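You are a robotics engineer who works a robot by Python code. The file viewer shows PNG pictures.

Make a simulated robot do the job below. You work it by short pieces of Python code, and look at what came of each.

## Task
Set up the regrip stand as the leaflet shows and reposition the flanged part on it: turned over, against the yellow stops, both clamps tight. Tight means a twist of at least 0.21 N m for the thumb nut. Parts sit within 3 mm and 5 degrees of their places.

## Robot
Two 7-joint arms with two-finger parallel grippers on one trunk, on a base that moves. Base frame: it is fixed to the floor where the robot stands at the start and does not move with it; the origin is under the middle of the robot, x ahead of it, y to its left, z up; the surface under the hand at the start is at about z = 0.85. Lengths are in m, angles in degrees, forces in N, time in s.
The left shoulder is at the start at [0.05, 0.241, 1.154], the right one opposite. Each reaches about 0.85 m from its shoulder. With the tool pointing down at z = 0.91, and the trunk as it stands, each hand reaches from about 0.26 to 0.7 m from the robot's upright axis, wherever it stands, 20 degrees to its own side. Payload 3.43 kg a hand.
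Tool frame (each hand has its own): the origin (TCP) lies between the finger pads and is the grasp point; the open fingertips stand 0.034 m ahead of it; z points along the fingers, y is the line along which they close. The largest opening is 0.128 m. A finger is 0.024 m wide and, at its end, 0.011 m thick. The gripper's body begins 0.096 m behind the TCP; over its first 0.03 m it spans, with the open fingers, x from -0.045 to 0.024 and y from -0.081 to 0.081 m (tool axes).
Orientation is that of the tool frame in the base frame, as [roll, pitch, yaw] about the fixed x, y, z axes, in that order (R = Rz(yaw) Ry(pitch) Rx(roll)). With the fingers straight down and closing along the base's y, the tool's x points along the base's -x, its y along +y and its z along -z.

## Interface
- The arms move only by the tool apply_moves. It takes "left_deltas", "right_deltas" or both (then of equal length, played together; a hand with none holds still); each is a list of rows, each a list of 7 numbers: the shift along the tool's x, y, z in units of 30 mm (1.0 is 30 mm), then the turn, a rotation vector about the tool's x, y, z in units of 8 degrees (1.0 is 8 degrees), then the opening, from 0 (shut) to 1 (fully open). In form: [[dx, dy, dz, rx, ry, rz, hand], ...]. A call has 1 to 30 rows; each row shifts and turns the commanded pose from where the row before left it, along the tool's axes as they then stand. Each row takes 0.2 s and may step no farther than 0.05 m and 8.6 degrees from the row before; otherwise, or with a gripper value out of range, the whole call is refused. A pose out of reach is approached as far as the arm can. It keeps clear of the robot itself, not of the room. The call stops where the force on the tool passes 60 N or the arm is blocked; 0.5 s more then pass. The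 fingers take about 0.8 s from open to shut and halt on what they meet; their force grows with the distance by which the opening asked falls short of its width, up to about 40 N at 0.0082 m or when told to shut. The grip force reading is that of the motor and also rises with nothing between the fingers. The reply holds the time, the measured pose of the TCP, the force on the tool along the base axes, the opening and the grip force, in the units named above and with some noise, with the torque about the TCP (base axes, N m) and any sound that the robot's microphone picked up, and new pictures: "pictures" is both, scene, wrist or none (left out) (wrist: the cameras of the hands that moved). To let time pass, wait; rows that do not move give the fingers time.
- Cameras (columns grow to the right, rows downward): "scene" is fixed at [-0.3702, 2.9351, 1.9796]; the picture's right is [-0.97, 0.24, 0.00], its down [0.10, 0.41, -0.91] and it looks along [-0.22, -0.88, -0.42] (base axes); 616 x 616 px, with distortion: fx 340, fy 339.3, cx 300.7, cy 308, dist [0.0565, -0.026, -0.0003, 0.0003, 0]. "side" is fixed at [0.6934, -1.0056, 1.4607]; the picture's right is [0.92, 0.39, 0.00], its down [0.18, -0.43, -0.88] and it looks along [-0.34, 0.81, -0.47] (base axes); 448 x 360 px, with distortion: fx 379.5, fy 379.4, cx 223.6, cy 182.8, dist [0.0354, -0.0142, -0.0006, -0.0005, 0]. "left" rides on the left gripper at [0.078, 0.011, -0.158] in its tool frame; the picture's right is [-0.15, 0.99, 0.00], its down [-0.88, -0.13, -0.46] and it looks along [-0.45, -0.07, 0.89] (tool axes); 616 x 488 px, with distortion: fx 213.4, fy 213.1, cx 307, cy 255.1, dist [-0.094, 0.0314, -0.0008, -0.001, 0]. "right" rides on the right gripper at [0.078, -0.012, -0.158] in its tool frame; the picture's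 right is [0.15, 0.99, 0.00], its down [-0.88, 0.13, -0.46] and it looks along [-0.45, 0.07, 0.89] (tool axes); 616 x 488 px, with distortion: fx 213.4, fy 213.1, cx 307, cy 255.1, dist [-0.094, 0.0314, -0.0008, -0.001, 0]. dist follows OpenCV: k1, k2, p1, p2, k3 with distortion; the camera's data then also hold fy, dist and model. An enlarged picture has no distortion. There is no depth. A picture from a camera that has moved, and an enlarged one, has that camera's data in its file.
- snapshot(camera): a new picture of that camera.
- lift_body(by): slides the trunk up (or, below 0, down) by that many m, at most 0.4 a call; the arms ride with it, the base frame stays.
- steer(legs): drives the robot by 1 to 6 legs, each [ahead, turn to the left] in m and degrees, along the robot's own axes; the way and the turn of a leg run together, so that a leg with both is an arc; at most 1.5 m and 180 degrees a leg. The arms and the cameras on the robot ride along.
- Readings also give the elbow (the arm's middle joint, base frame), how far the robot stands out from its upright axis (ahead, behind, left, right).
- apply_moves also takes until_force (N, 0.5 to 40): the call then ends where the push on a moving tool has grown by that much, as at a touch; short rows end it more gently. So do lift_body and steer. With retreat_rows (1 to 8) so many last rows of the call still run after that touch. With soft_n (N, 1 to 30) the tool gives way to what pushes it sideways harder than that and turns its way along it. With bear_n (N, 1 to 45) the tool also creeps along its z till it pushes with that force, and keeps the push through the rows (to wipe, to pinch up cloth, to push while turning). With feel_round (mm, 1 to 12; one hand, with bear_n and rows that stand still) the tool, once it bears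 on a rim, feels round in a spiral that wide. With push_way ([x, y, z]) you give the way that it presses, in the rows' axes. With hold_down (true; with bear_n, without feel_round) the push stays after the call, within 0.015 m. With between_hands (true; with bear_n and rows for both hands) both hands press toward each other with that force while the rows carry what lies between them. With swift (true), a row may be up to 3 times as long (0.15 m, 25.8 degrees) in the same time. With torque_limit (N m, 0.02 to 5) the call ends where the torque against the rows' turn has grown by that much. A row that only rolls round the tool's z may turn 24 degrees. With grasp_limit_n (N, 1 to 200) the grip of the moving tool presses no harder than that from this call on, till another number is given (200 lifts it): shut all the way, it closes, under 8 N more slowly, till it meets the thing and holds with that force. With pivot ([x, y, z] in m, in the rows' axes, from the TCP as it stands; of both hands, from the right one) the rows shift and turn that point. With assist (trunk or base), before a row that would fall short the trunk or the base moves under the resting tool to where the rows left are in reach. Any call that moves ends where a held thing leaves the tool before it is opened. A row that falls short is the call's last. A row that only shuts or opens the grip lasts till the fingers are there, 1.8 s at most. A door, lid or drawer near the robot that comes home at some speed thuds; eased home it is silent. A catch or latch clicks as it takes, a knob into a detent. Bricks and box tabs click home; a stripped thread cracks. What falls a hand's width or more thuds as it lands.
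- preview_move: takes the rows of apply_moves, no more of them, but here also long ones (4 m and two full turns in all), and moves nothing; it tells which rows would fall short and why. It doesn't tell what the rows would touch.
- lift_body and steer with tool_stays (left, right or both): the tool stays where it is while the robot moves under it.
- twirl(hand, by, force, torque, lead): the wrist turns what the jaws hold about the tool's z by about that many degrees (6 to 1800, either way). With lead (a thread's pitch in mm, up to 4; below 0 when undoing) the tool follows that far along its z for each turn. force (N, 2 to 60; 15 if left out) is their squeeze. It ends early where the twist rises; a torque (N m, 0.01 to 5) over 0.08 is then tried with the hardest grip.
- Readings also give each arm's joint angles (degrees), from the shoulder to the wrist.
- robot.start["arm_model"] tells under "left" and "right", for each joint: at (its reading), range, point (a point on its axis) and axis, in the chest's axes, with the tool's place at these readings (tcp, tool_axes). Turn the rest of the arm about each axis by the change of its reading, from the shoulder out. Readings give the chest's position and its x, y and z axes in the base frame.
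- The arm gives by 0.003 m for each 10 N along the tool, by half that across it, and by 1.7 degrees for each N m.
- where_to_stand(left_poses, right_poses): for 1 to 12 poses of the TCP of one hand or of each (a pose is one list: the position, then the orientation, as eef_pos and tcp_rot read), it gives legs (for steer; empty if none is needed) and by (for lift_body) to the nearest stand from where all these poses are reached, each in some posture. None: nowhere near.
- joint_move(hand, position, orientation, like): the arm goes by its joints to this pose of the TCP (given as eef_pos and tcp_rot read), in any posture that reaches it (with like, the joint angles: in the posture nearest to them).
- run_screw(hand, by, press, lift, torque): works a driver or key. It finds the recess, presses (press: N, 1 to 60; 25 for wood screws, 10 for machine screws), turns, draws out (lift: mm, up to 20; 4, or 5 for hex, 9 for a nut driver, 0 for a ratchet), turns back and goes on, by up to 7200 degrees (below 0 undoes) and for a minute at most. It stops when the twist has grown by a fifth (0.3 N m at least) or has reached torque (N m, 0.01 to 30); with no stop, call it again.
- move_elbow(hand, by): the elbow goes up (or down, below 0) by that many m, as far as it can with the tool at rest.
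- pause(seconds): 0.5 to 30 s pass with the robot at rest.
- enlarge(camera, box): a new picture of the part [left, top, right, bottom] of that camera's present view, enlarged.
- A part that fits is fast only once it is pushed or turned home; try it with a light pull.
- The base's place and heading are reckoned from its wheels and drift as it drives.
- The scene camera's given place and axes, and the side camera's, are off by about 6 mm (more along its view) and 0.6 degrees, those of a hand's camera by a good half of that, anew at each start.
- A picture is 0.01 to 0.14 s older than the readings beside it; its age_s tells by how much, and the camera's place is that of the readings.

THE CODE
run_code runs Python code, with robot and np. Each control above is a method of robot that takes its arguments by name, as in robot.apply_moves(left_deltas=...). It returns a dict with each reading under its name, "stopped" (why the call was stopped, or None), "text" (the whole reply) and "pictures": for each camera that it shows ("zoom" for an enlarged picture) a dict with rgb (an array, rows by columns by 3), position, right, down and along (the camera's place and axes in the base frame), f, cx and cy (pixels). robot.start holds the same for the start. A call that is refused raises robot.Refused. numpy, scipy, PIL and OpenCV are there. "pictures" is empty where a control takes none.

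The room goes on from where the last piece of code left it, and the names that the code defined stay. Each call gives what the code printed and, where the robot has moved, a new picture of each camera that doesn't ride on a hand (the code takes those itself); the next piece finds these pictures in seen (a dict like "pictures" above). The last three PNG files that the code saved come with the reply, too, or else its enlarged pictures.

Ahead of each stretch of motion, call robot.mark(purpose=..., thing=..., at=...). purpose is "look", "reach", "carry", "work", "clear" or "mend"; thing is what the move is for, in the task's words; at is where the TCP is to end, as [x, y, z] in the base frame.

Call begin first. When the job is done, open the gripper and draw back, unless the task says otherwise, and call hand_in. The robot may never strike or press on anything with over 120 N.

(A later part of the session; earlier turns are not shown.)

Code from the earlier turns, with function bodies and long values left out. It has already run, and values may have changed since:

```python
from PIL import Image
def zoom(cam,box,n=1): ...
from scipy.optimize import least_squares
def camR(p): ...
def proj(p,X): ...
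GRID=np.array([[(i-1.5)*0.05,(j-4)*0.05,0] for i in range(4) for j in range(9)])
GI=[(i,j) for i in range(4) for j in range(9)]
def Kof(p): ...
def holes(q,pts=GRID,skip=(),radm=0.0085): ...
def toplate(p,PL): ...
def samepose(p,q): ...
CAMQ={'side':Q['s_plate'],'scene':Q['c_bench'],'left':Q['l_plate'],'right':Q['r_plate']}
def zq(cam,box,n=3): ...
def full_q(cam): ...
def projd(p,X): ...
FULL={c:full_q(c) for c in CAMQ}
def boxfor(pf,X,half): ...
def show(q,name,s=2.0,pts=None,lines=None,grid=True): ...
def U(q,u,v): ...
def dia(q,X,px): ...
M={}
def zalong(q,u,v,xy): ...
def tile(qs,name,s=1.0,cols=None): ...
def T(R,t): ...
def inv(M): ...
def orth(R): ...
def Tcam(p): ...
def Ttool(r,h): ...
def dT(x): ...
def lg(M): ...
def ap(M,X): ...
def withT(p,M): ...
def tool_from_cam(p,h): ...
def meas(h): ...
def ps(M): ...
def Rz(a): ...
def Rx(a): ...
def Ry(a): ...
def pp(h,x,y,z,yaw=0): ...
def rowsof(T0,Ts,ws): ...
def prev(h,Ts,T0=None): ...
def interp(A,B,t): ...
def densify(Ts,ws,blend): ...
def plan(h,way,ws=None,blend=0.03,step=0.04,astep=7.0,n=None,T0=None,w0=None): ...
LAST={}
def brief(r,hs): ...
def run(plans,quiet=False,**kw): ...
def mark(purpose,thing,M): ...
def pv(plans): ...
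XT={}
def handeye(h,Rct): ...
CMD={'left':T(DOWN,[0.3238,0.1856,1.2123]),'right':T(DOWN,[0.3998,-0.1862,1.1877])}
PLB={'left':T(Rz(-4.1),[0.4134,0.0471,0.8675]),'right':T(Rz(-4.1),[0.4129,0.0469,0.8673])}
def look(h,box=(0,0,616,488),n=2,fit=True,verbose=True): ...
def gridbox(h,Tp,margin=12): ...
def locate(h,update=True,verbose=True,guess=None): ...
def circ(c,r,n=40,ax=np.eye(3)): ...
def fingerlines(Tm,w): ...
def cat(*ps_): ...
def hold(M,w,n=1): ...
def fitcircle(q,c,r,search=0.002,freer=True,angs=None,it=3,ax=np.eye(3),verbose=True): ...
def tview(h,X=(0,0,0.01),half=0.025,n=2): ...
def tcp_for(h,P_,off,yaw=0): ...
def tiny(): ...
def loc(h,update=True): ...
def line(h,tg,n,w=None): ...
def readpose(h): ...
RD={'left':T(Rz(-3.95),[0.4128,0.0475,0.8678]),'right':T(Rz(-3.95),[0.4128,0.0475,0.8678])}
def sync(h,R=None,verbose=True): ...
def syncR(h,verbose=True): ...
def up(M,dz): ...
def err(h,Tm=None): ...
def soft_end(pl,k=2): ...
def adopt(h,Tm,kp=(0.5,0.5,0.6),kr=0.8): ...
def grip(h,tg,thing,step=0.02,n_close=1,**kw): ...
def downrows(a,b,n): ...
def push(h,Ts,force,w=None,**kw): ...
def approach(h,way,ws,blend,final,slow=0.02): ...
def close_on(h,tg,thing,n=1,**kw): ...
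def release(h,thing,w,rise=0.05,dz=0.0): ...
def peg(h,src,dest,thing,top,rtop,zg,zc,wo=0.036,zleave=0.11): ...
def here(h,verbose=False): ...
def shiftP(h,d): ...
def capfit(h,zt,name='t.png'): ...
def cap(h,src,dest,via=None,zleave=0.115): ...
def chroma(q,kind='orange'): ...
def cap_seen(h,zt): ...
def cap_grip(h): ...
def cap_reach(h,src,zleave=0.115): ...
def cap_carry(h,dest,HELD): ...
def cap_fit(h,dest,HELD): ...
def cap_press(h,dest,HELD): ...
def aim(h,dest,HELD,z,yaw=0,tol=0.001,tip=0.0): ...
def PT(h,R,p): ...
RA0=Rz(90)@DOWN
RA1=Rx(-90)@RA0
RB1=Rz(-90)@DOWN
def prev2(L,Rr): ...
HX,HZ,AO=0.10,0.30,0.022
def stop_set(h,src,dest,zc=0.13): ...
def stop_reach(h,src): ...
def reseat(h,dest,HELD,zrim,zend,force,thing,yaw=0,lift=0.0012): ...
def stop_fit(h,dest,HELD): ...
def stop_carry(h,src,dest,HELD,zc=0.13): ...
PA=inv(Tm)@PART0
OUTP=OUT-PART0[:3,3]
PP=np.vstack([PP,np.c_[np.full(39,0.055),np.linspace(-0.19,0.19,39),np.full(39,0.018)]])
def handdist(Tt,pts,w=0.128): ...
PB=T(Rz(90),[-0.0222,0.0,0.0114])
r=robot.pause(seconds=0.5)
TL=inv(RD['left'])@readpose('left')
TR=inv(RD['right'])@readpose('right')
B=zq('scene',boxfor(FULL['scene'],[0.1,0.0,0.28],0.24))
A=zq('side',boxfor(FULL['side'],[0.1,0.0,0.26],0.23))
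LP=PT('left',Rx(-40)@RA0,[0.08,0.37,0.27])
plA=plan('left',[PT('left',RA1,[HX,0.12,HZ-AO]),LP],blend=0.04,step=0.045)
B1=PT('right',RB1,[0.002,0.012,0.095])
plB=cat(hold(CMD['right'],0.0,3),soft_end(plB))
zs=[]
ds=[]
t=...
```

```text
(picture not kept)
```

```python
h='right'
mark('carry','flanged part',PT('right',RB1,[0.007,0.019,0.055]))
r=run({'left':plA,'right':plB}); print(r['right_joint angles'],r['left_elbow'])
Tm=err(h); print(ps(Tm@PB))
L=[ap(Tm@PB,OUTP)]
B=zq('scene',boxfor(FULL['scene'],[0.0,0.03,0.07],0.16)); show(B,'b.png',1.7,lines=L)
A=zq('side',boxfor(FULL['side'],[0.0,-0.03,0.07],0.14)); show(A,'a.png',2.3,lines=L)
q=zq(h,[100,0,516,330],2); show(q,'c.png',1.5,lines=L)
```

```text
t=170.0 stopped=None
  left pos [0.5214, 0.414, 1.1375] rot [-180.0, -40.3, -93.9] F [1.2, 1.2, -0.1] Tq [-0.01, -0.01, -0.03] w 0.1278 gf 0.0
  right pos [0.4125, 0.0561, 0.9597] rot [179.9, -0.2, 86.6] F [0.0, -0.2, -0.9] Tq [0.12, 0.02, -0.01] w 0.1107 gf 39.7
  left joints allow a turn about the tool's z of: [250.0, -90.0]
  right joints allow a turn about the tool's z of: [50.0, -160.0]
[128.2, -7.1, -126.8, 87.0, -42.4, 59.7, -19.1] [0.2687, 0.4422, 1.25]
few holes 0
  TCP [-0.7  7.6 91.8] err [-2.7 -4.4 -3.2] rot [ 0.17 -0.13  0.58]
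[-0.0005 -0.0146  0.0803] [-179.83   -0.13    0.58]
at 170 s; pictures: scene, side, b.png, a.png, c.png
```

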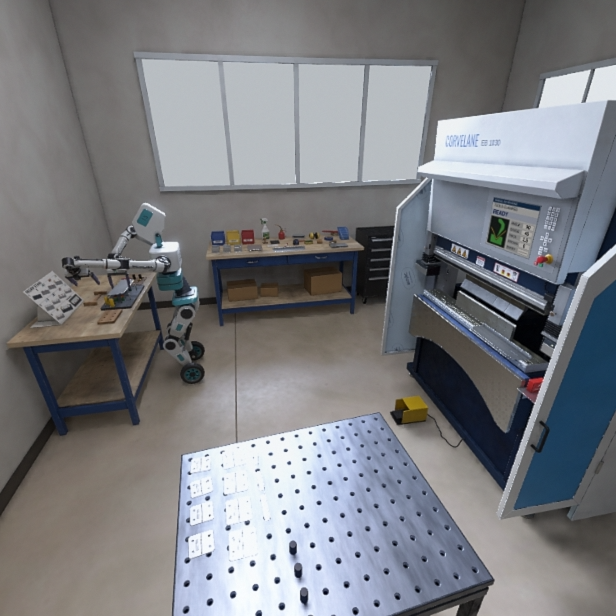

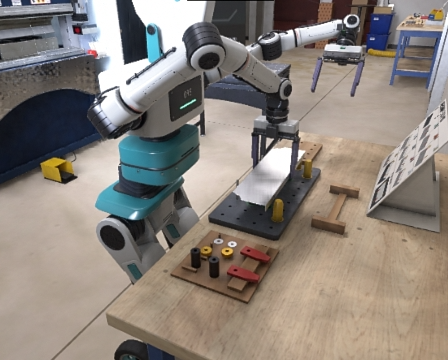

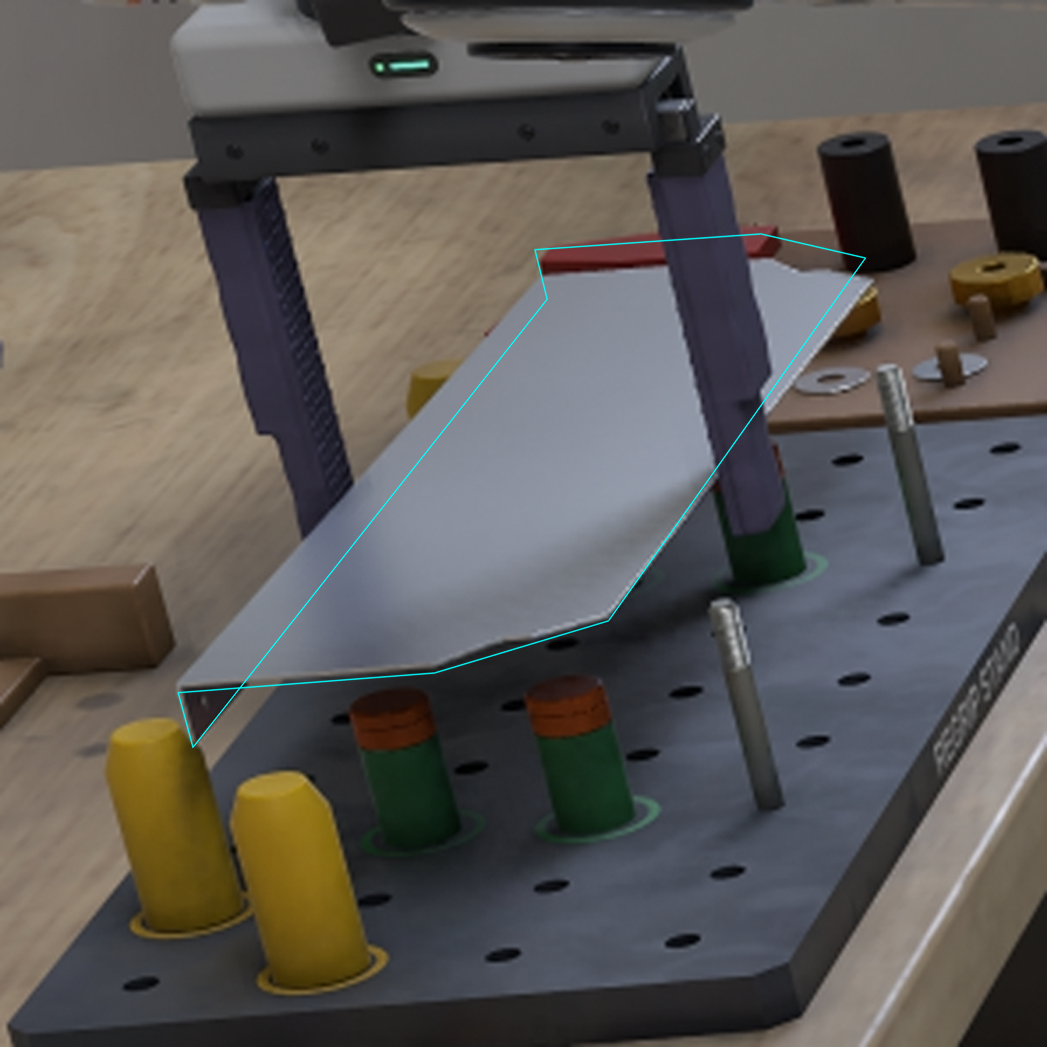

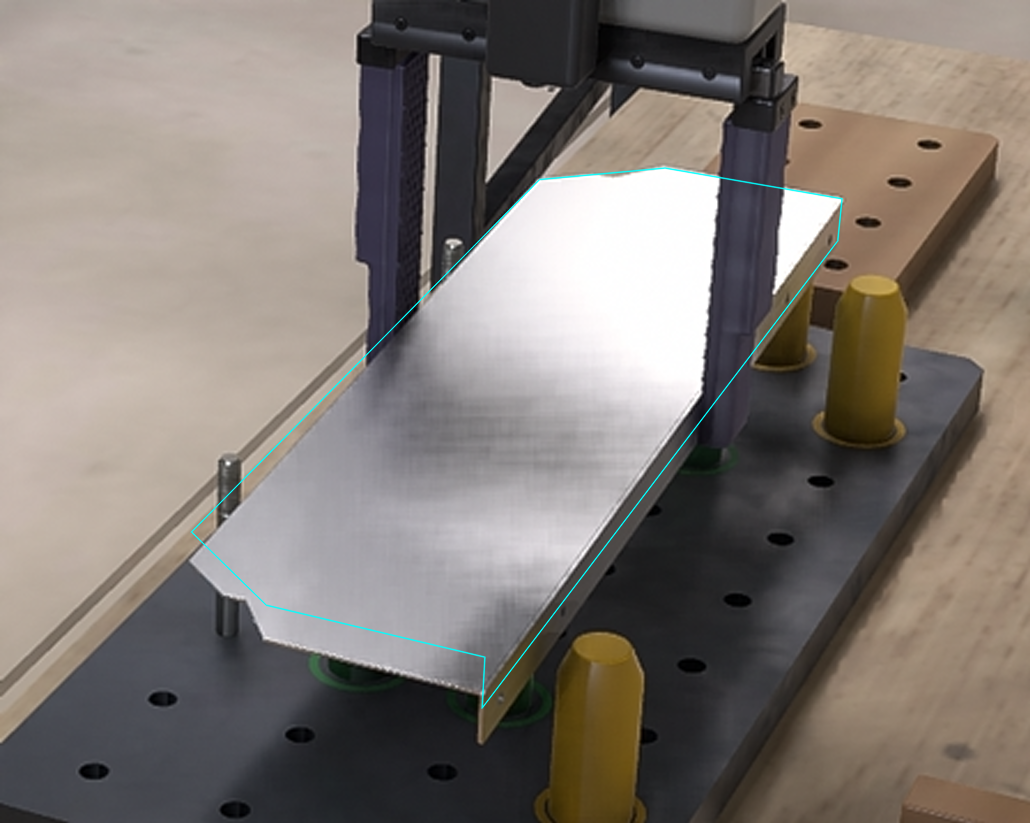

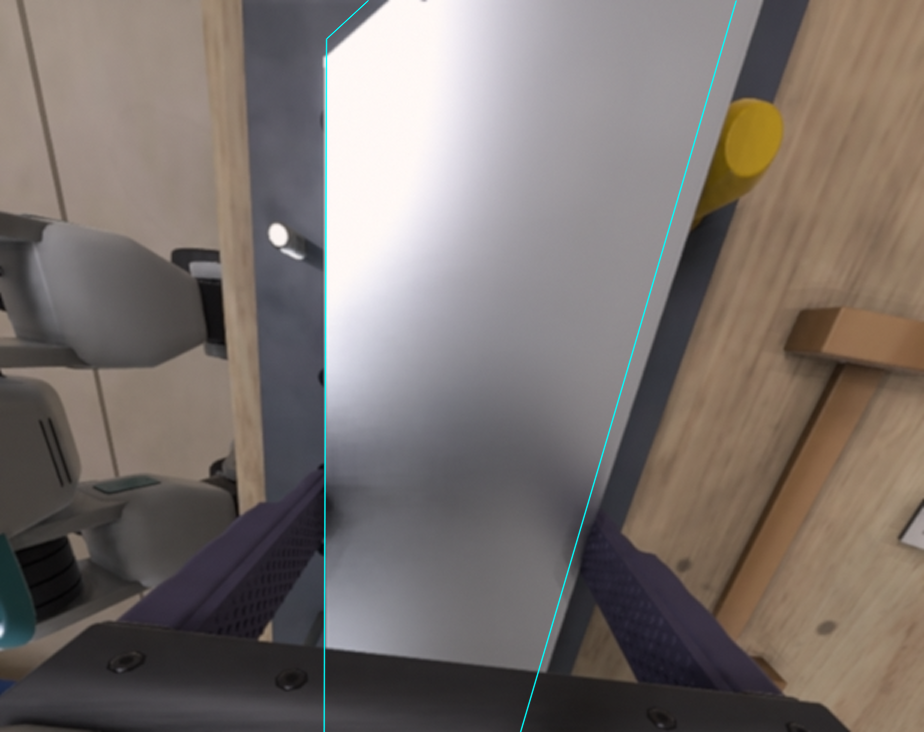

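```python
def fitpart(obs,T0):
    def f(x):
        M_=T0@dT(x); return np.concatenate([proj(q,ap(M_,OUTP[i]))[0]-np.array(U(q,u,v)[1:]) for q,i,u,v in obs])
    s=least_squares(f,np.zeros(6),x_scale=0.01,loss='soft_l1'); print('res',np.round(s.fun,1)); return T0@dT(s.x)
obs=[(A,1,191,561),(A,2,264,639),(A,3,480,693),(A,4,479,744),(A,0,540,181),(A,7,668,169),(A,6,841,200),(B,6,179,686),(B,7,435,666),(B,0,608,614),(B,1,874,281),(B,2,770,260),(B,3,541,277)]
TP=fitpart(obs,Tm@PB); print(ps(TP)); print(ap(TP,OUTP)); print('in tool',ps(inv(Tm)@TP))
print(LAST['r']['chest position'],LAST['r']['robot x, y, heading'],ps(CMD[h]))
tiny()
```

```text
res [-1.2  0.2 -0.5  0.1  0.3  0.2 -0.3 -0.5 -0.9  0.1 -1.8 -0.5  0.  -0.  -0.5  0.2 -0.6 -0.4  0.2  0.8 -1.5 -0.2 -1.2  0.1  1.1  0.1]
[ 0.0001 -0.0176  0.0755] [-178.09    0.26    0.58]
[[-0.0566  0.1398  0.081 ]
 [-0.0535 -0.176   0.0705]
 [-0.0131 -0.2076  0.0693]
 [ 0.0572 -0.2069  0.0689]
 [ 0.0571 -0.2063  0.0514]
 [ 0.0533  0.1735  0.0641]
 [ 0.0534  0.1729  0.0816]
 [-0.0169  0.1722  0.0819]
 [-0.0566  0.1398  0.081 ]]
in tool [-0.0252  0.0005  0.0162] [ 1.74 -0.39 90.  ]
[-0.0005, -0.001, 1.1531] [-0.0005, -0.002, -0.1] [0.4156 0.059  0.9628] [180.     0.    86.05]
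at 170 s; pictures: t.png
```

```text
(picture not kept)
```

```python
PB=inv(Tm)@TP
adopt(h,Tm,kp=(0.7,0.7,0.7),kr=0.7)
def parttool(x,y,z,yaw=0): return PLB[h]@T(Rz(yaw)@Rx(180),[x,y,z])@inv(PB)
tg=parttool(0.0025,-0.0075,0.047)
mid=parttool(0.0015,-0.0095,0.066)
pl=soft_end(plan(h,[mid,tg],blend=0.008,step=0.014))
r=run({h:pl})
Tm=err(h); L=[ap(Tm@PB,OUTP)]; print(ps(Tm@PB))
B=zq('scene',boxfor(FULL['scene'],[0.0,0.03,0.05],0.16)); show(B,'b.png',1.7,lines=L)
A=zq('side',boxfor(FULL['side'],[0.0,-0.03,0.05],0.14)); show(A,'a.png',2.3,lines=L)
```

```text
t=171.5 stopped=None
  right pos [0.4174, 0.0646, 0.9302] rot [179.7, 1.4, 86.1] F [-0.4, 0.5, -0.6] Tq [0.13, 0.02, 0.01] w 0.1107 gf 39.5
  right joints allow a turn about the tool's z of: [50.0, -170.0]
few holes 2
  TCP [ 3.3 16.2 62.3] err [ 1.5 -2.  -0.1] rot [0.3  0.11 0.02]
[ 0.004  -0.0094  0.0468] [-179.7     0.11    0.02]
at 172 s; pictures: scene, side, b.png, a.png
```

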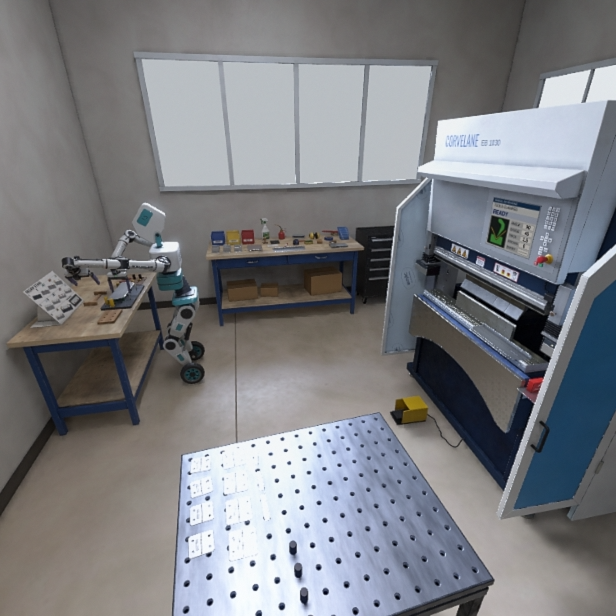

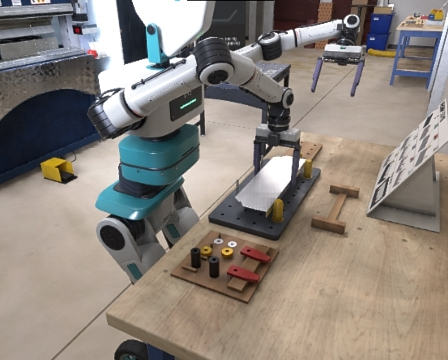

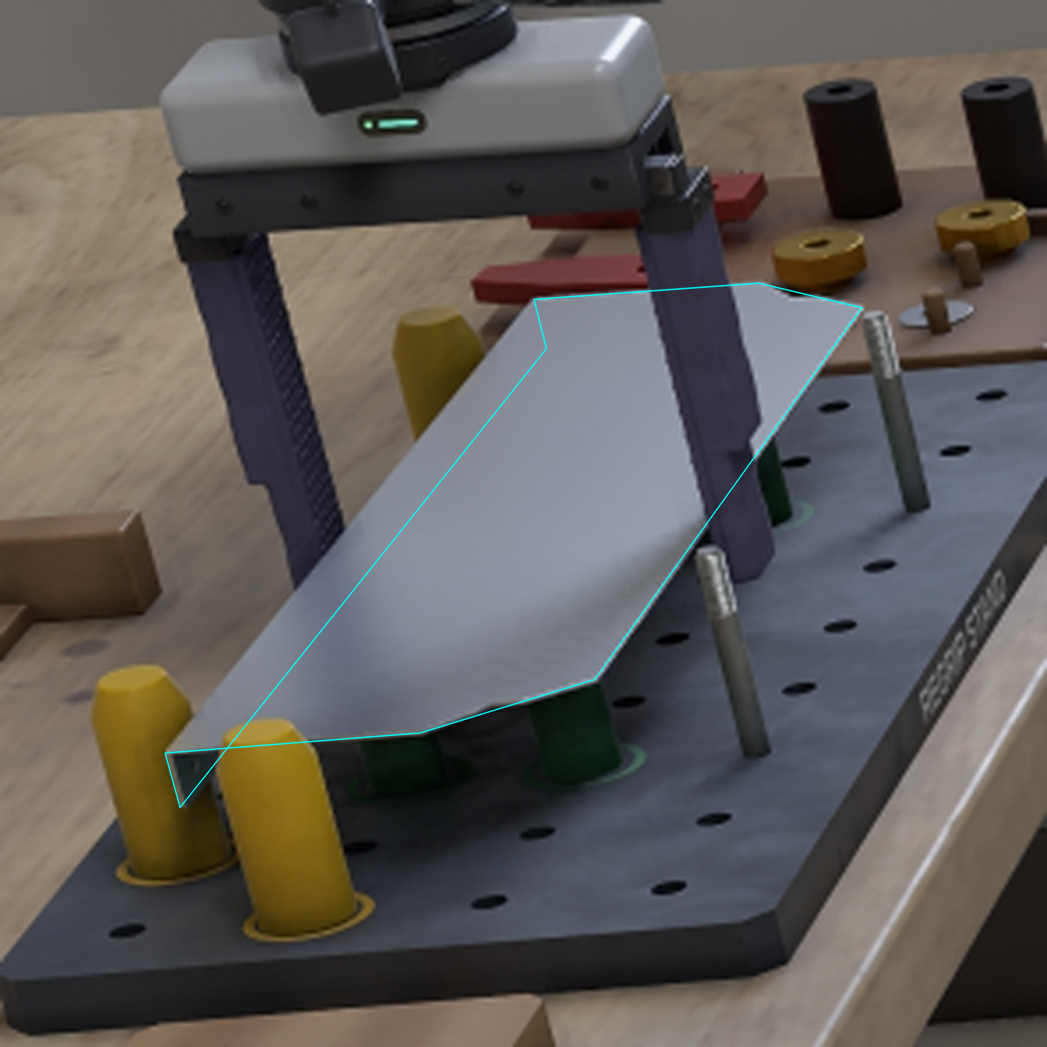

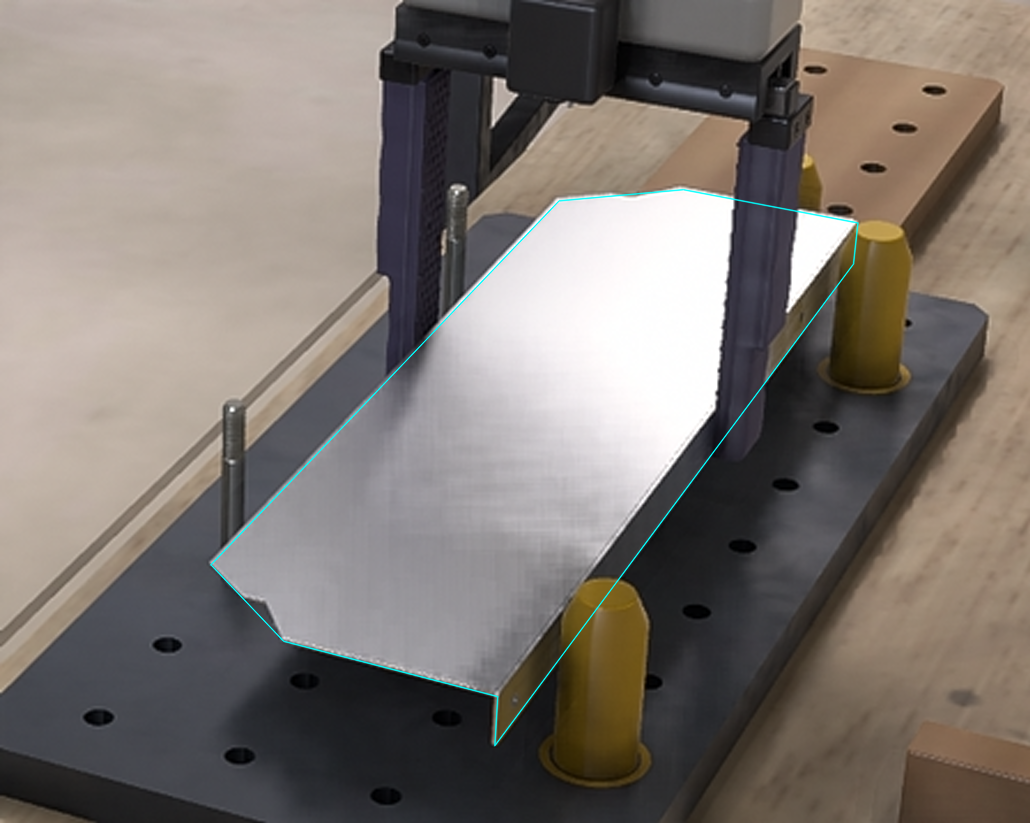

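```python
adopt(h,Tm,kp=(0.6,0.6,0.5),kr=0.6)
a=parttool(0.0055,-0.0050,0.0455); b=parttool(0.0055,-0.0050,0.039)
r,Tm=push(h,[interp(CMD[h],a,0.5),a]+downrows(a,b,4)[1:],5)
print(r['right_ft_torque']); print(ps(Tm@PB))
def stoplines(): return [circ([x,y,0.06],0.009) for x,y in STOPS]+[circ([x,y,0.0435],0.013) for x,y in STOPS]
STOPS=[(0.0754,-0.1498),(0.0751,0.1502),(0.0254,0.2004)]
TL=here('left',True)
L=[ap(Tm@PB,OUTP[[0,1,2,3,6,7,0]])]+stoplines()
q=zq(h,boxfor(FULL[h],[0.035,0.17,0.045],0.06),2); show(q,'a.png',1.5,lines=L)
q2=zq('left',boxfor(FULL['left'],[0.035,0.17,0.045],0.06),2); show(q2,'b.png',1.5,lines=L)
A=zq('side',boxfor(FULL['side'],[0.03,-0.17,0.04],0.05)); show(A,'c.png',2,lines=L)
```

```text
few holes 3
  push: stopped in row 6 (right hand): the force on the tool changed F [-0.9, -0.8, -0.2] TCP [ 5.1 21.3 60.6] {}
[0.08, -0.03, -0.02]
[ 0.0057 -0.0044  0.0451] [-179.96    0.06   -0.02]
left holes 5 rms 0.15 TCP(plate) [0.0839 0.3742 0.2683] err mm [ 1.2  0.8 -1.4] rot [-0.1   0.39 -0.12]
at 173 s; pictures: scene, side, a.png, b.png, c.png
```

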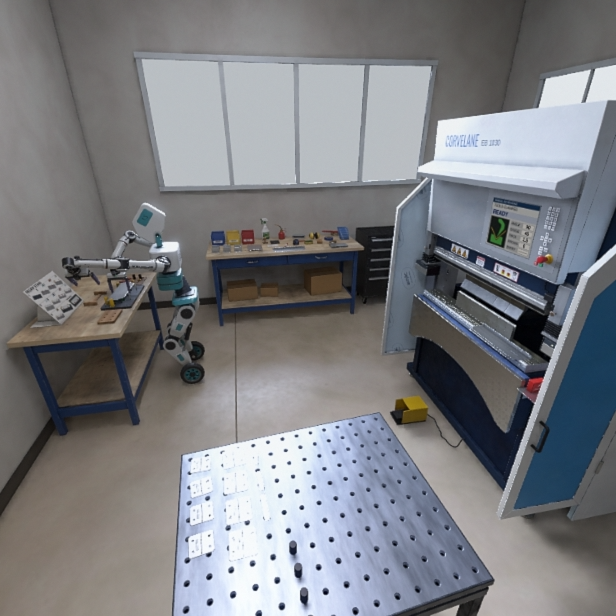

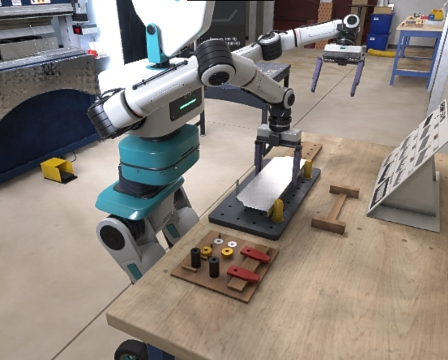

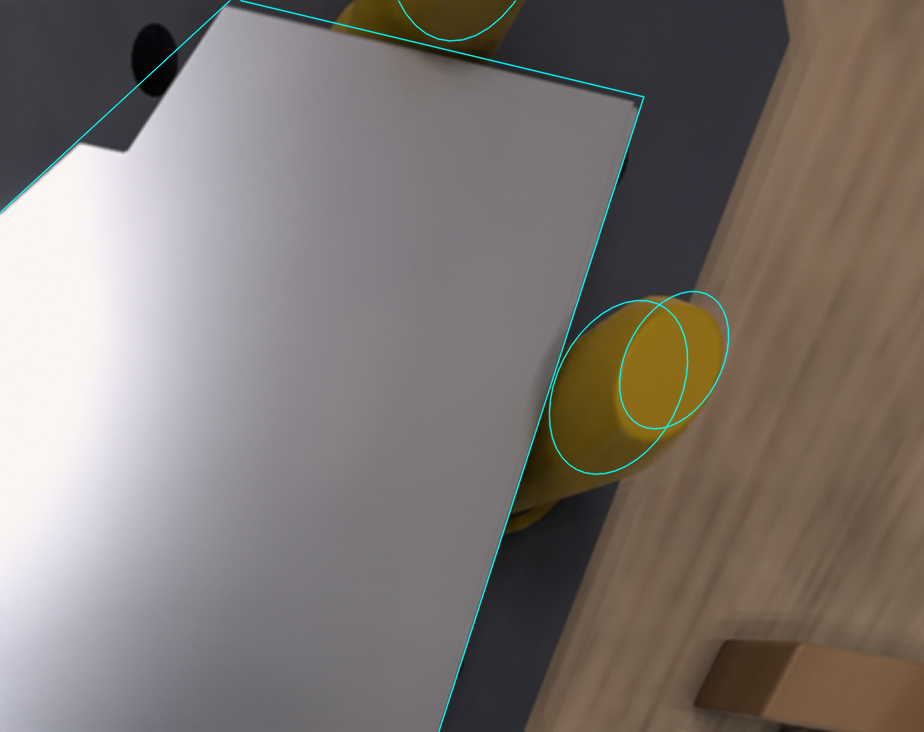

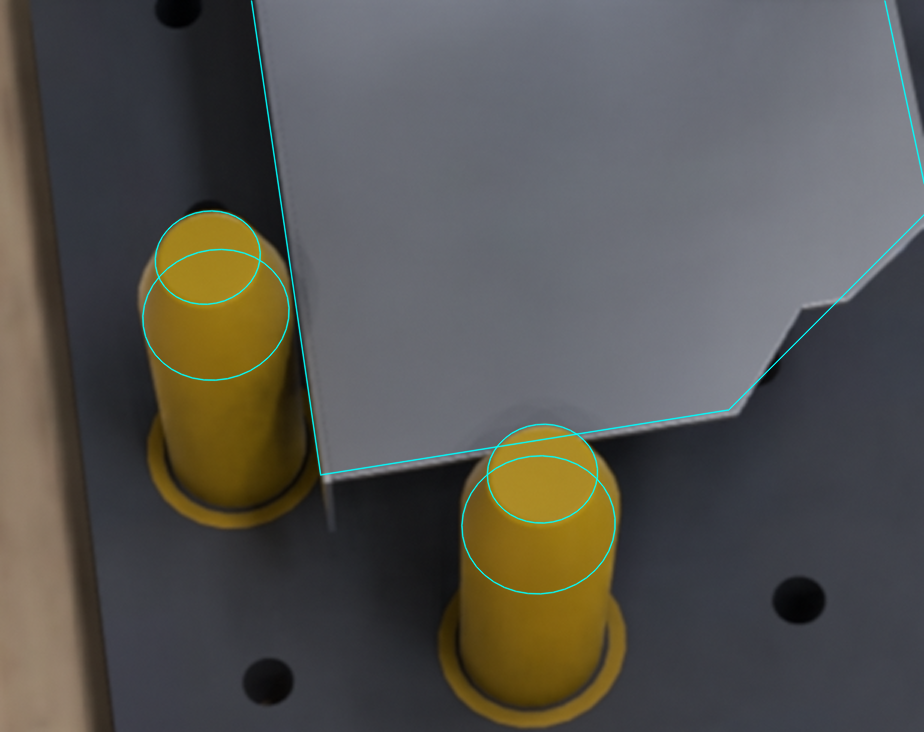

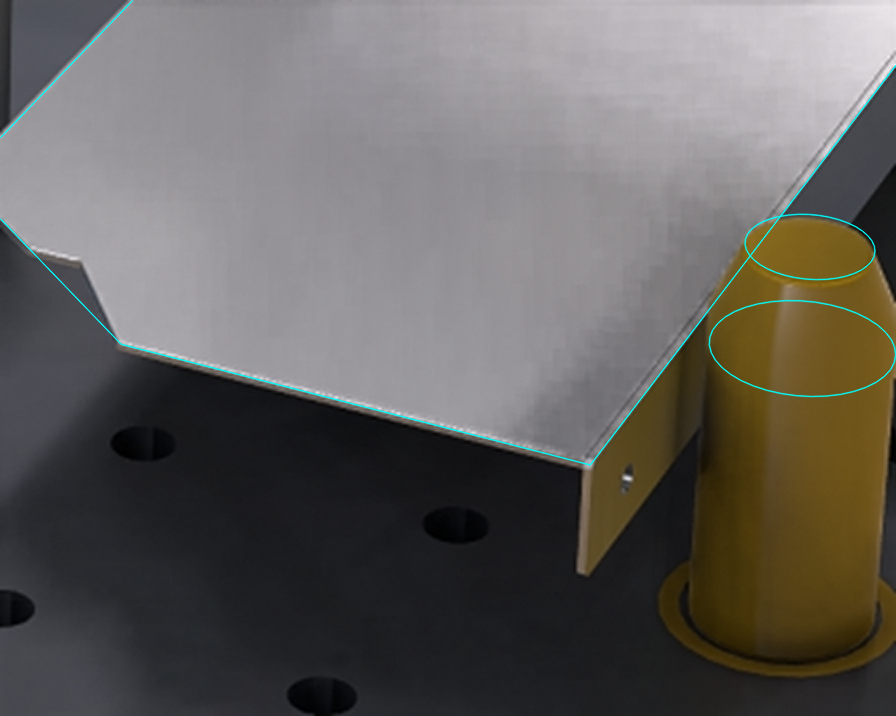

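```python
mark('work','flanged part',parttool(0.007,-0.0028,0.045))
tg=shiftP(h,[0.0028,0.0026,0.0])
r=run({h:cat(line(h,tg,3),hold(tg,0,3))},until_force=8)
def partcheck(tag=''):
    TL=here('left')
    q2=zq('left',boxfor(FULL['left'],[0.035,0.16,0.045],0.055),3)
    A=zq('side',boxfor(FULL['side'],[0.02,-0.16,0.04],0.055),3)
    NOM=T(Rx(180),[0.0068,-0.003,0.0445])
    L=[ap(NOM,OUTP[[0,1,2,3,6,7,0]])]+[circ([x,y,0.06],0.009) for x,y in [(0.075,-0.15),(0.075,0.15),(0.025,0.2)]]
    show(q2,'b.png',1.5,lines=L); show(A,'c.png',2,lines=L); return q2,A
q2,A=partcheck()
Tm=here(h); q=zq(h,boxfor(FULL[h],[0.045,0.175,0.045],0.05),2); show(q,'a.png',1.3)
```

```text
t=174.7 stopped=None
  right pos [0.4213, 0.0715, 0.9282] rot [179.8, 1.7, 86.1] F [-3.0, -1.0, 0.4] Tq [0.14, 0.04, -0.01] w 0.1107 gf 39.2
  left_mean force: [0.13, 0.03, -0.02]
  right_mean force: [-2.85, -0.69, 0.98]
  right joints allow a turn about the tool's z of: [50.0, -160.0]
few holes 2
at 175 s; pictures: scene, side, b.png, c.png, a.png
```

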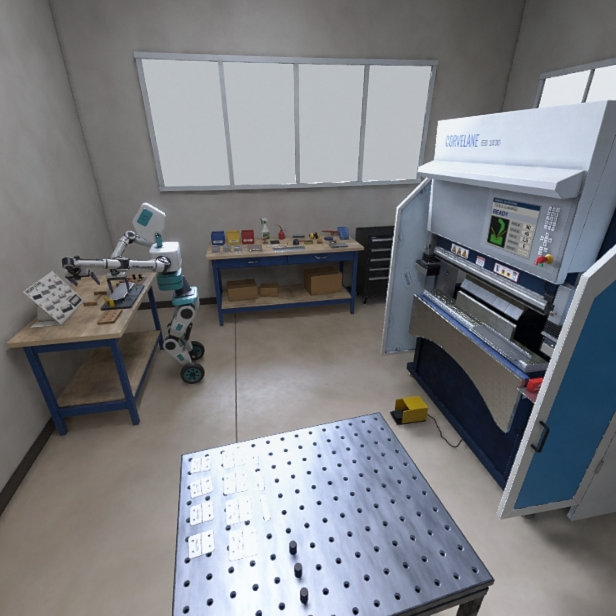

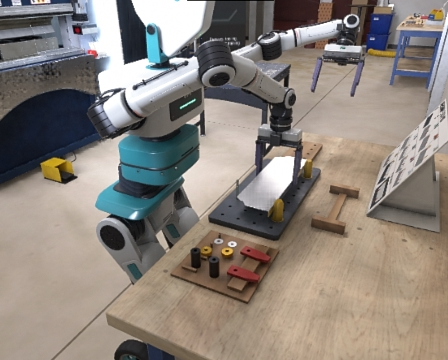

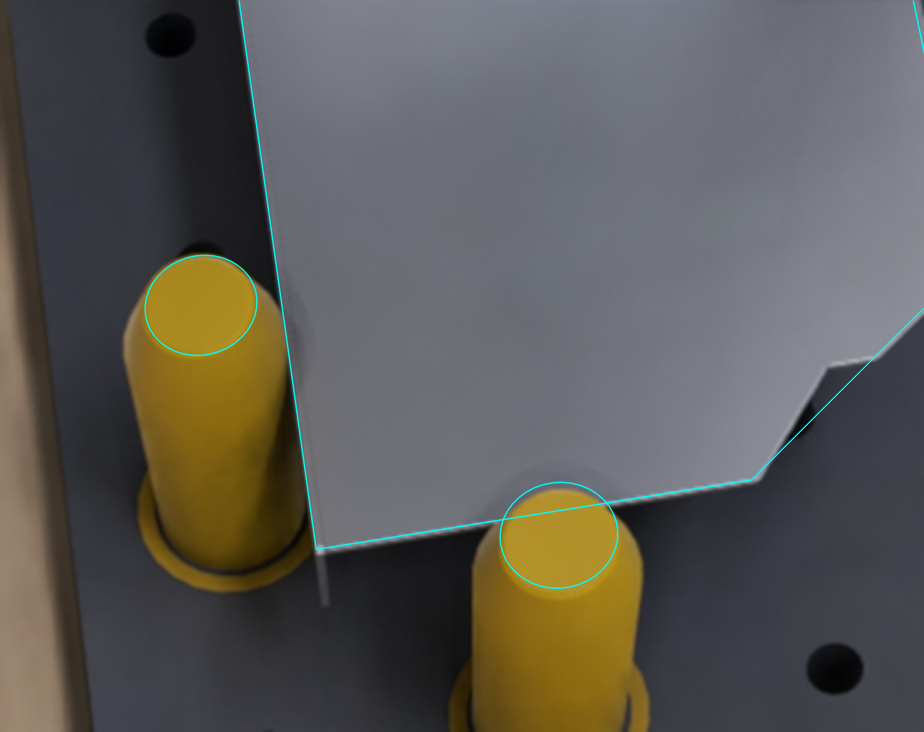

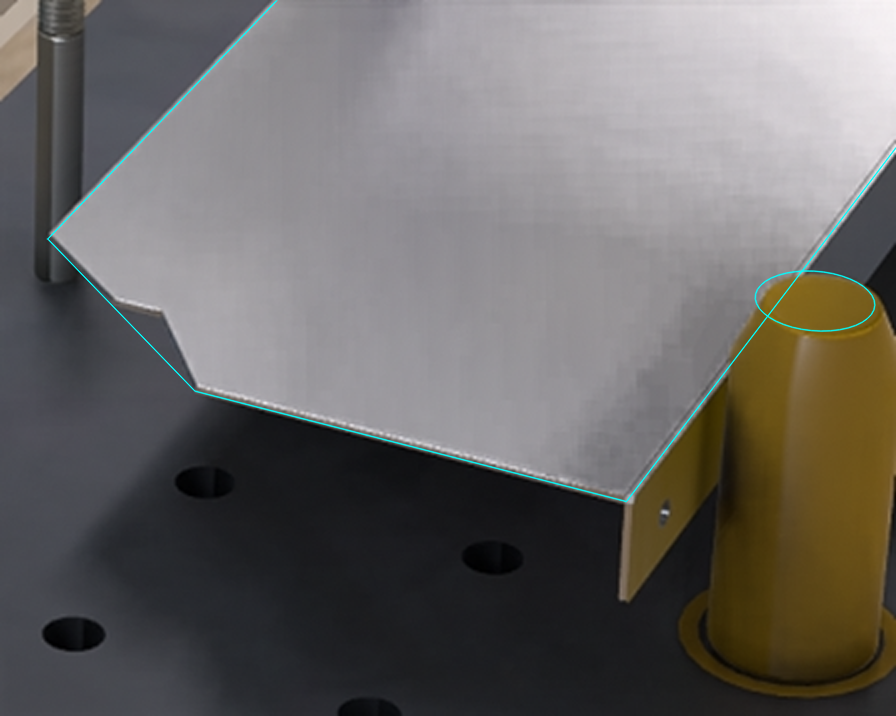

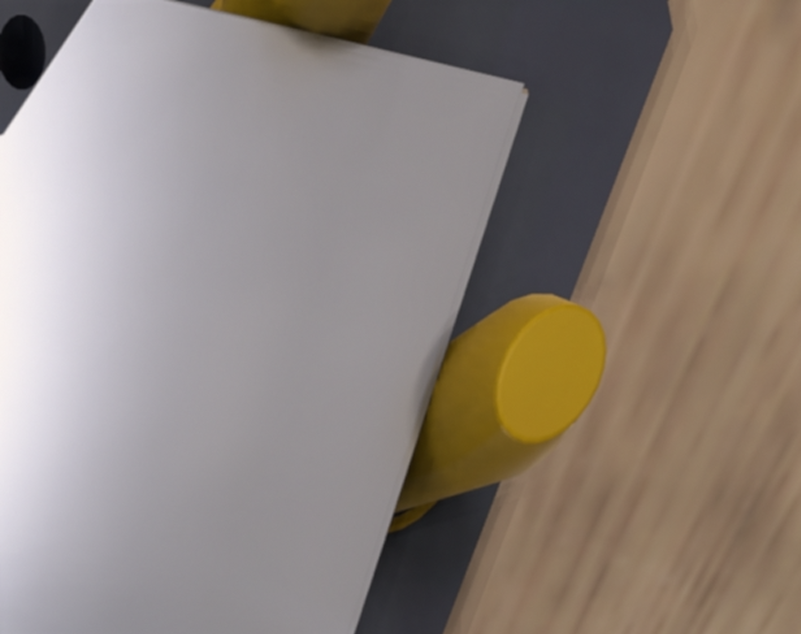

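```python
release(h,'flanged part',0.128,dz=0.0)
print(LAST['r']['right_force'])
SL=[M['sleeve2'][:2],M['sleeve1'][:2]] if isinstance(M,dict) else [(0.0206,-0.4277),(-0.0345,-0.4183)]
Tp=inv(PLB[h])@CMD[h]
tg=pp(h,*SL[0],0.085)
pl=plan(h,[PLB[h]@T(Tp[:3,:3],[Tp[0,3],Tp[1,3],0.135]),pp(h,SL[0][0],SL[0][1]+0.03,0.135),tg],ws=[0.128,0.04,0.04],blend=[0.025,0.04],astep=8.0)
pl=soft_end(pl); pv({h:pl})
mark('reach','sleeve',pp(h,*SL[0],0.046))
r=run({h:pl}); print(r['right_joint angles'])
Tm=err(h)
q2,A=partcheck()
prev(h,[pp(h,*SL[0],0.046),pp(h,*SL[0],0.14),pp(h,-0.075,-0.1,0.14),pp(h,-0.075,0.1,0.14),pp(h,-0.075,0.1,0.058)])['text']
print(prev(h,[pp(h,*SL[0],0.046),pp(h,*SL[0],0.14),pp(h,-0.075,-0.1,0.14),pp(h,-0.075,0.1,0.14),pp(h,-0.075,0.1,0.058)])['text'])
```

```text
open 0.1278 [0.0, -0.4, 0.0]
[0.0, -0.4, 0.0]
18 every row is in reach
t=180.1 stopped=None
  right pos [0.4023, -0.379, 0.953] rot [-179.7, 0.0, 175.9] F [0.3, -0.9, -0.1] Tq [0.04, -0.02, -0.02] w 0.0405 gf 0.1
  right joints allow a turn about the tool's z of: [310.0, -30.0]
[124.1, 72.8, -123.0, 110.8, -81.4, 86.8, -140.9]
  TCP [  20.  -425.9   86.1] err [-0.6  1.8  1.1] rot [-0.37 -0.07 -0.07]
every row is in reach
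at 180 s; pictures: scene, side, b.png, c.png
```

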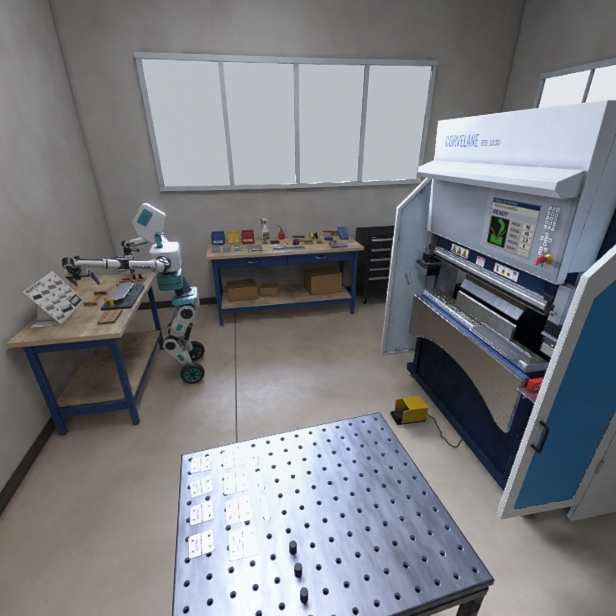

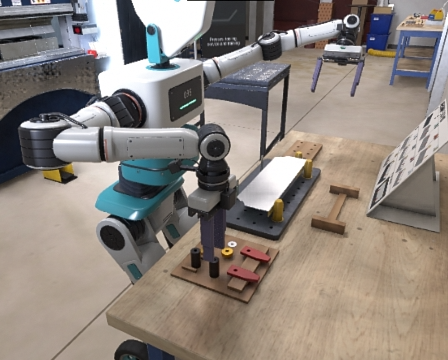

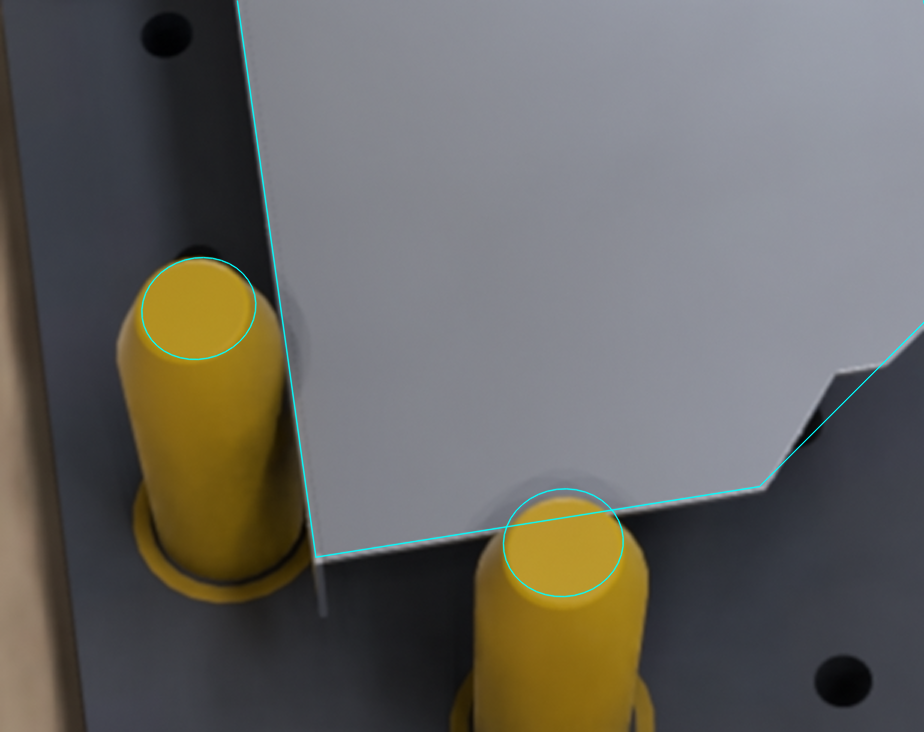

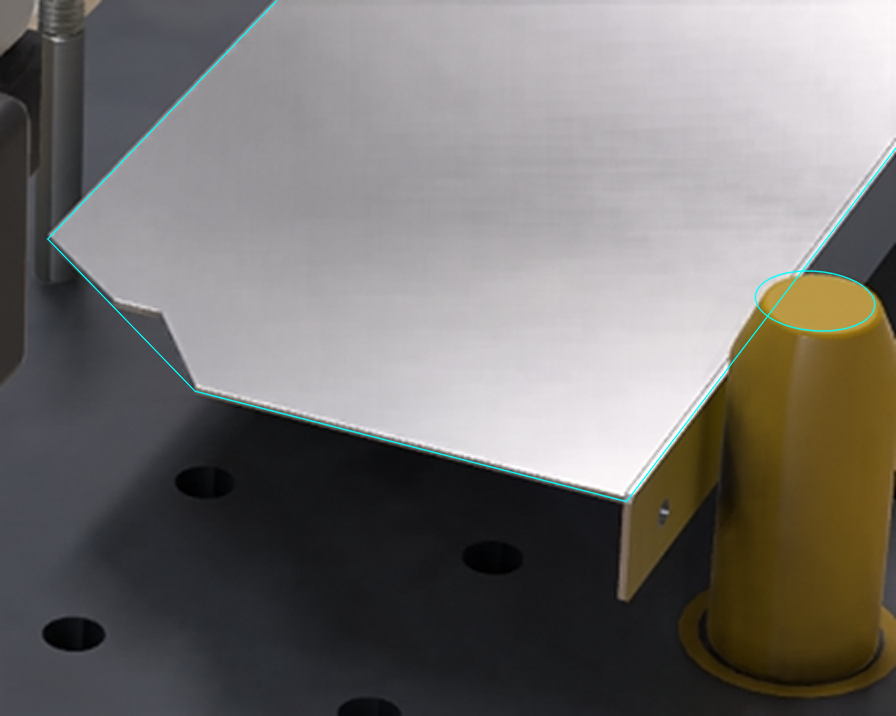

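```python
def visible(o,X):
    for z in (0.044,):
        t=(z-X[2])/(o[2]-X[2]); p=X+t*(o-X)
        if -0.056<p[0]<0.07 and -0.2<p[1]<0.195: return False
    return True
def here(h,verbose=False):
    g=inv(RD[h])@readpose(h); Tm=g; n=0
    pf=withT(FULL[h],g@XT[h]); c=(GRID-pf['position'])@camR(pf)
    ok=[k for k in range(36) if c[k,2]>0.05 and np.hypot(c[k,0],c[k,1])/c[k,2]<1.3 and visible(pf['position'],GRID[k]) and GI[k] not in [(0,2),(0,6),(2,8),(3,1),(3,7)]]
    if ok:
        uv=projd(pf,GRID[ok]); m=(uv[:,0]>8)&(uv[:,0]<608)&(uv[:,1]>8)&(uv[:,1]<335); ok=[k for k,x in zip(ok,m) if x]; uv=uv[m]
    if len(ok)>=3:
        box=[int(max(0,uv[:,0].min()-14)),int(max(0,uv[:,1].min()-14)),int(min(616,uv[:,0].max()+14)),int(min(488,uv[:,1].max()+14))]
        p=zoom(h,box,2); skip=[GI[k] for k in range(36) if k not in ok]
        for it in range(3):
            hs=holes(withT(p,Tm@XT[h]),skip=skip); ks=list(hs); n=len(ks)
            if n<3: Tm=g; break
            uv=np.array([hs[k] for k in ks])
            f=lambda x: np.r_[((proj(withT(p,g@dT(x)@XT[h]),GRID[ks])-uv)/0.15).ravel(),x[:3]/np.radians(0.13),x[3:]/0.0011]
            s=least_squares(f,np.zeros(6),x_scale=0.001,loss='soft_l1',f_scale=1.5); Tm=g@dT(s.x)
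        if verbose and n>=3: print('  holes',n,'rms %.2f'%(s.fun[:-6].std()*0.15),'shift',np.round((Tm[:3,3]-g[:3,3])*1000,1),np.round(np.degrees(s.x[:3]),2))
    LAST['n']=n
    CAMQ[h]=withT(CAMQ[h],Tm@XT[h]); FULL[h]=withT(FULL[h],Tm@XT[h]); LAST[h]=Tm; return Tm
def lum(q,g=0.5):
    a=q['rgb'].astype(np.float32); q=dict(q); q['rgb']=(255*(a/255)**g).astype(np.uint8); return q
def ringfit(h,ztool,rin,rout,c0=(0,0),name='t.png',search=0.0025,g=0.6,half=0.022):
    q=lum(tview(h,(c0[0],c0[1],ztool),half=half,n=3),g)
    c,r1,i1=fitcircle(q,[c0[0],c0[1],ztool],rin,search=search,verbose=False)
    c2,r2,i2=fitcircle(q,c,rout,search=0.001,verbose=False)
    print('  bore',np.round(c*1000,2),'r %.2f (%.2f)'%(r1*1000,i1),'rim',np.round(c2*1000,2),'r %.2f (%.2f)'%(r2*1000,i2))
    show(q,name,0.7,lines=[circ(c,r1),circ(c2,r2)]); return c,r1,i1,c2,r2,i2
adopt(h,Tm,kp=(0.5,0.5,0.5),kr=0.7)
tg=pp(h,*SL[0],0.046)
run({h:cat(soft_end(plan(h,[tg],step=0.025)),hold(tg,0.0,1))})
Tm=err(h); zt=Tm[2,3]-0.035
res=ringfit(h,zt,0.0044,0.012,name='a.png')
A=zq('side',boxfor(FULL['side'],[*SL[0],0.02],0.04)); show(A,'b.png',1.4,lines=fingerlines(Tm,0.024)+[circ(ap(Tm,res[0])[0]-[0,0,0.047],0.012)])
```

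```text
t=182.1 stopped=None
  right pos [0.4042, -0.3795, 0.9131] rot [179.9, 0.1, 175.8] F [0.0, -0.2, 0.6] Tq [-0.03, 0.08, 0.02] w 0.0234 gf 39.7
  right joints allow a turn about the tool's z of: [310.0, -30.0]
  TCP [  22.2 -426.9   46.4] err [1.6 0.8 0.4] rot [ 0.18 -0.1  -0.09]
  bore [ 1.47 -0.04 11.4 ] r 4.33 (1.00) rim [ 1.67 -0.04 11.4 ] r 11.86 (0.69)
at 182 s; pictures: scene, side, a.png, b.png
```

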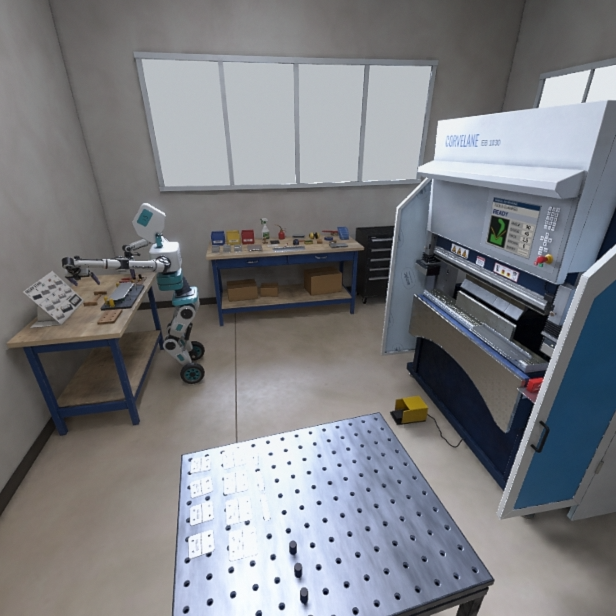

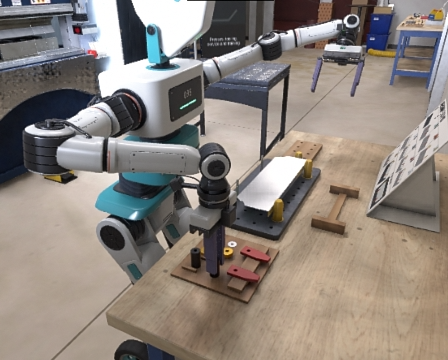

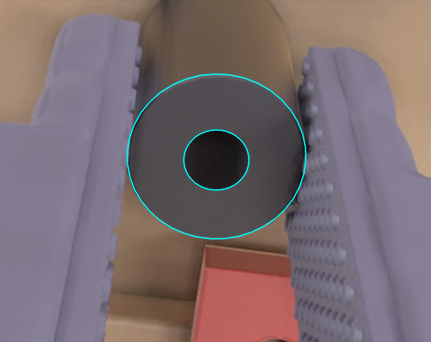

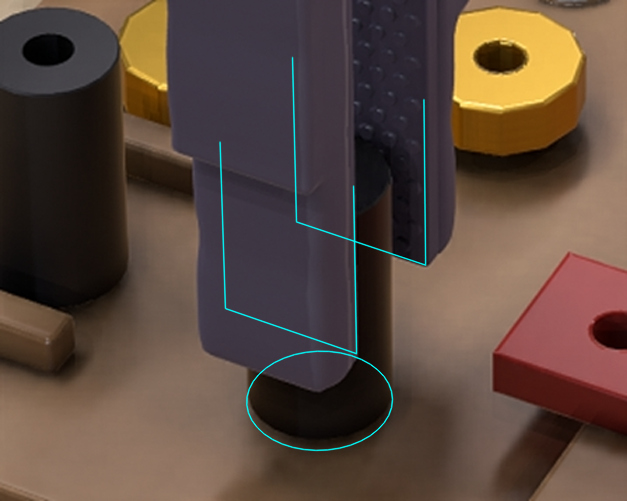

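```python
HELD=np.array([res[0][0],res[0][1],zt+0.045]); STUD=[(-0.075,0.1),(-0.075,-0.1)]; dest=STUD[0]
def carry_to(h,dest,HELD,zh,zc,thing,zend,yaw=0,blend=(0.05,0.02),via=()):
    Tp=inv(PLB[h])@CMD[h]; mark('carry',thing,tcp_for(h,[*dest,zend],HELD,yaw))
    fin=tcp_for(h,[*dest,zh],HELD,yaw); top=tcp_for(h,[*dest,zc],HELD,yaw); ztop=(inv(PLB[h])@top)[2,3]
    way=[PLB[h]@T(Tp[:3,:3],[Tp[0,3],Tp[1,3],ztop])]+list(via)+[top]
    pl=approach(h,way,[0]*len(way),[blend[0]]+[0.04]*len(via)+[blend[1]],fin,slow=0.012)
    r=run({h:pl},quiet=True); print('  carried',r['stopped'],r[h+'_joint angles'],r[h+'_grip_width'])
carry_to(h,dest,HELD,0.073,0.098,'sleeve',0.0)
Tm=here(h,True); err(h,Tm); pb=ap(Tm,HELD)[0]; print(pb)
def studview(pb,rad,dest,extra=[]):
    Ls=[circ(pb,rad),circ([*dest,0.067],0.0035),circ([*dest,0.046],0.004)]+extra
    A=zq('side',boxfor(FULL['side'],[*dest,0.068],0.028)); show(A,'a.png',1.3,lines=Ls)
    B=zq('scene',boxfor(FULL['scene'],[*dest,0.068],0.03)); show(B,'b.png',0.9,lines=Ls)
    q=zq(h,boxfor(FULL[h],[*dest,0.06],0.035),2); show(q,'c.png',0.9,lines=Ls)
    ims=[np.array(Image.open(n)) for n in ['a.png','b.png','c.png']]; H=max(i.shape[0] for i in ims)
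    import os
    for n in ['a.png','b.png','c.png']: os.remove(n)
    Image.fromarray(np.hstack([np.pad(i,((0,H-i.shape[0]),(0,0),(0,0))) for i in ims])).save('v.png')
    return A,B,q
_=studview(pb,0.012,dest)
```

```text
carried None [116.2, -15.1, -101.2, 77.8, -61.0, 78.9, -88.3] 0.0234
  holes 7 rms 0.07 shift [-1.2  0.7  0.5] [ 0.07  0.03 -0.13]
  TCP [-73.8 102.  128.9] err [-0.3  2.  -0.5] rot [ 0.01 -0.07 -0.08]
[-0.0752  0.102   0.0725]
at 187 s; pictures: scene, side, v.png
```

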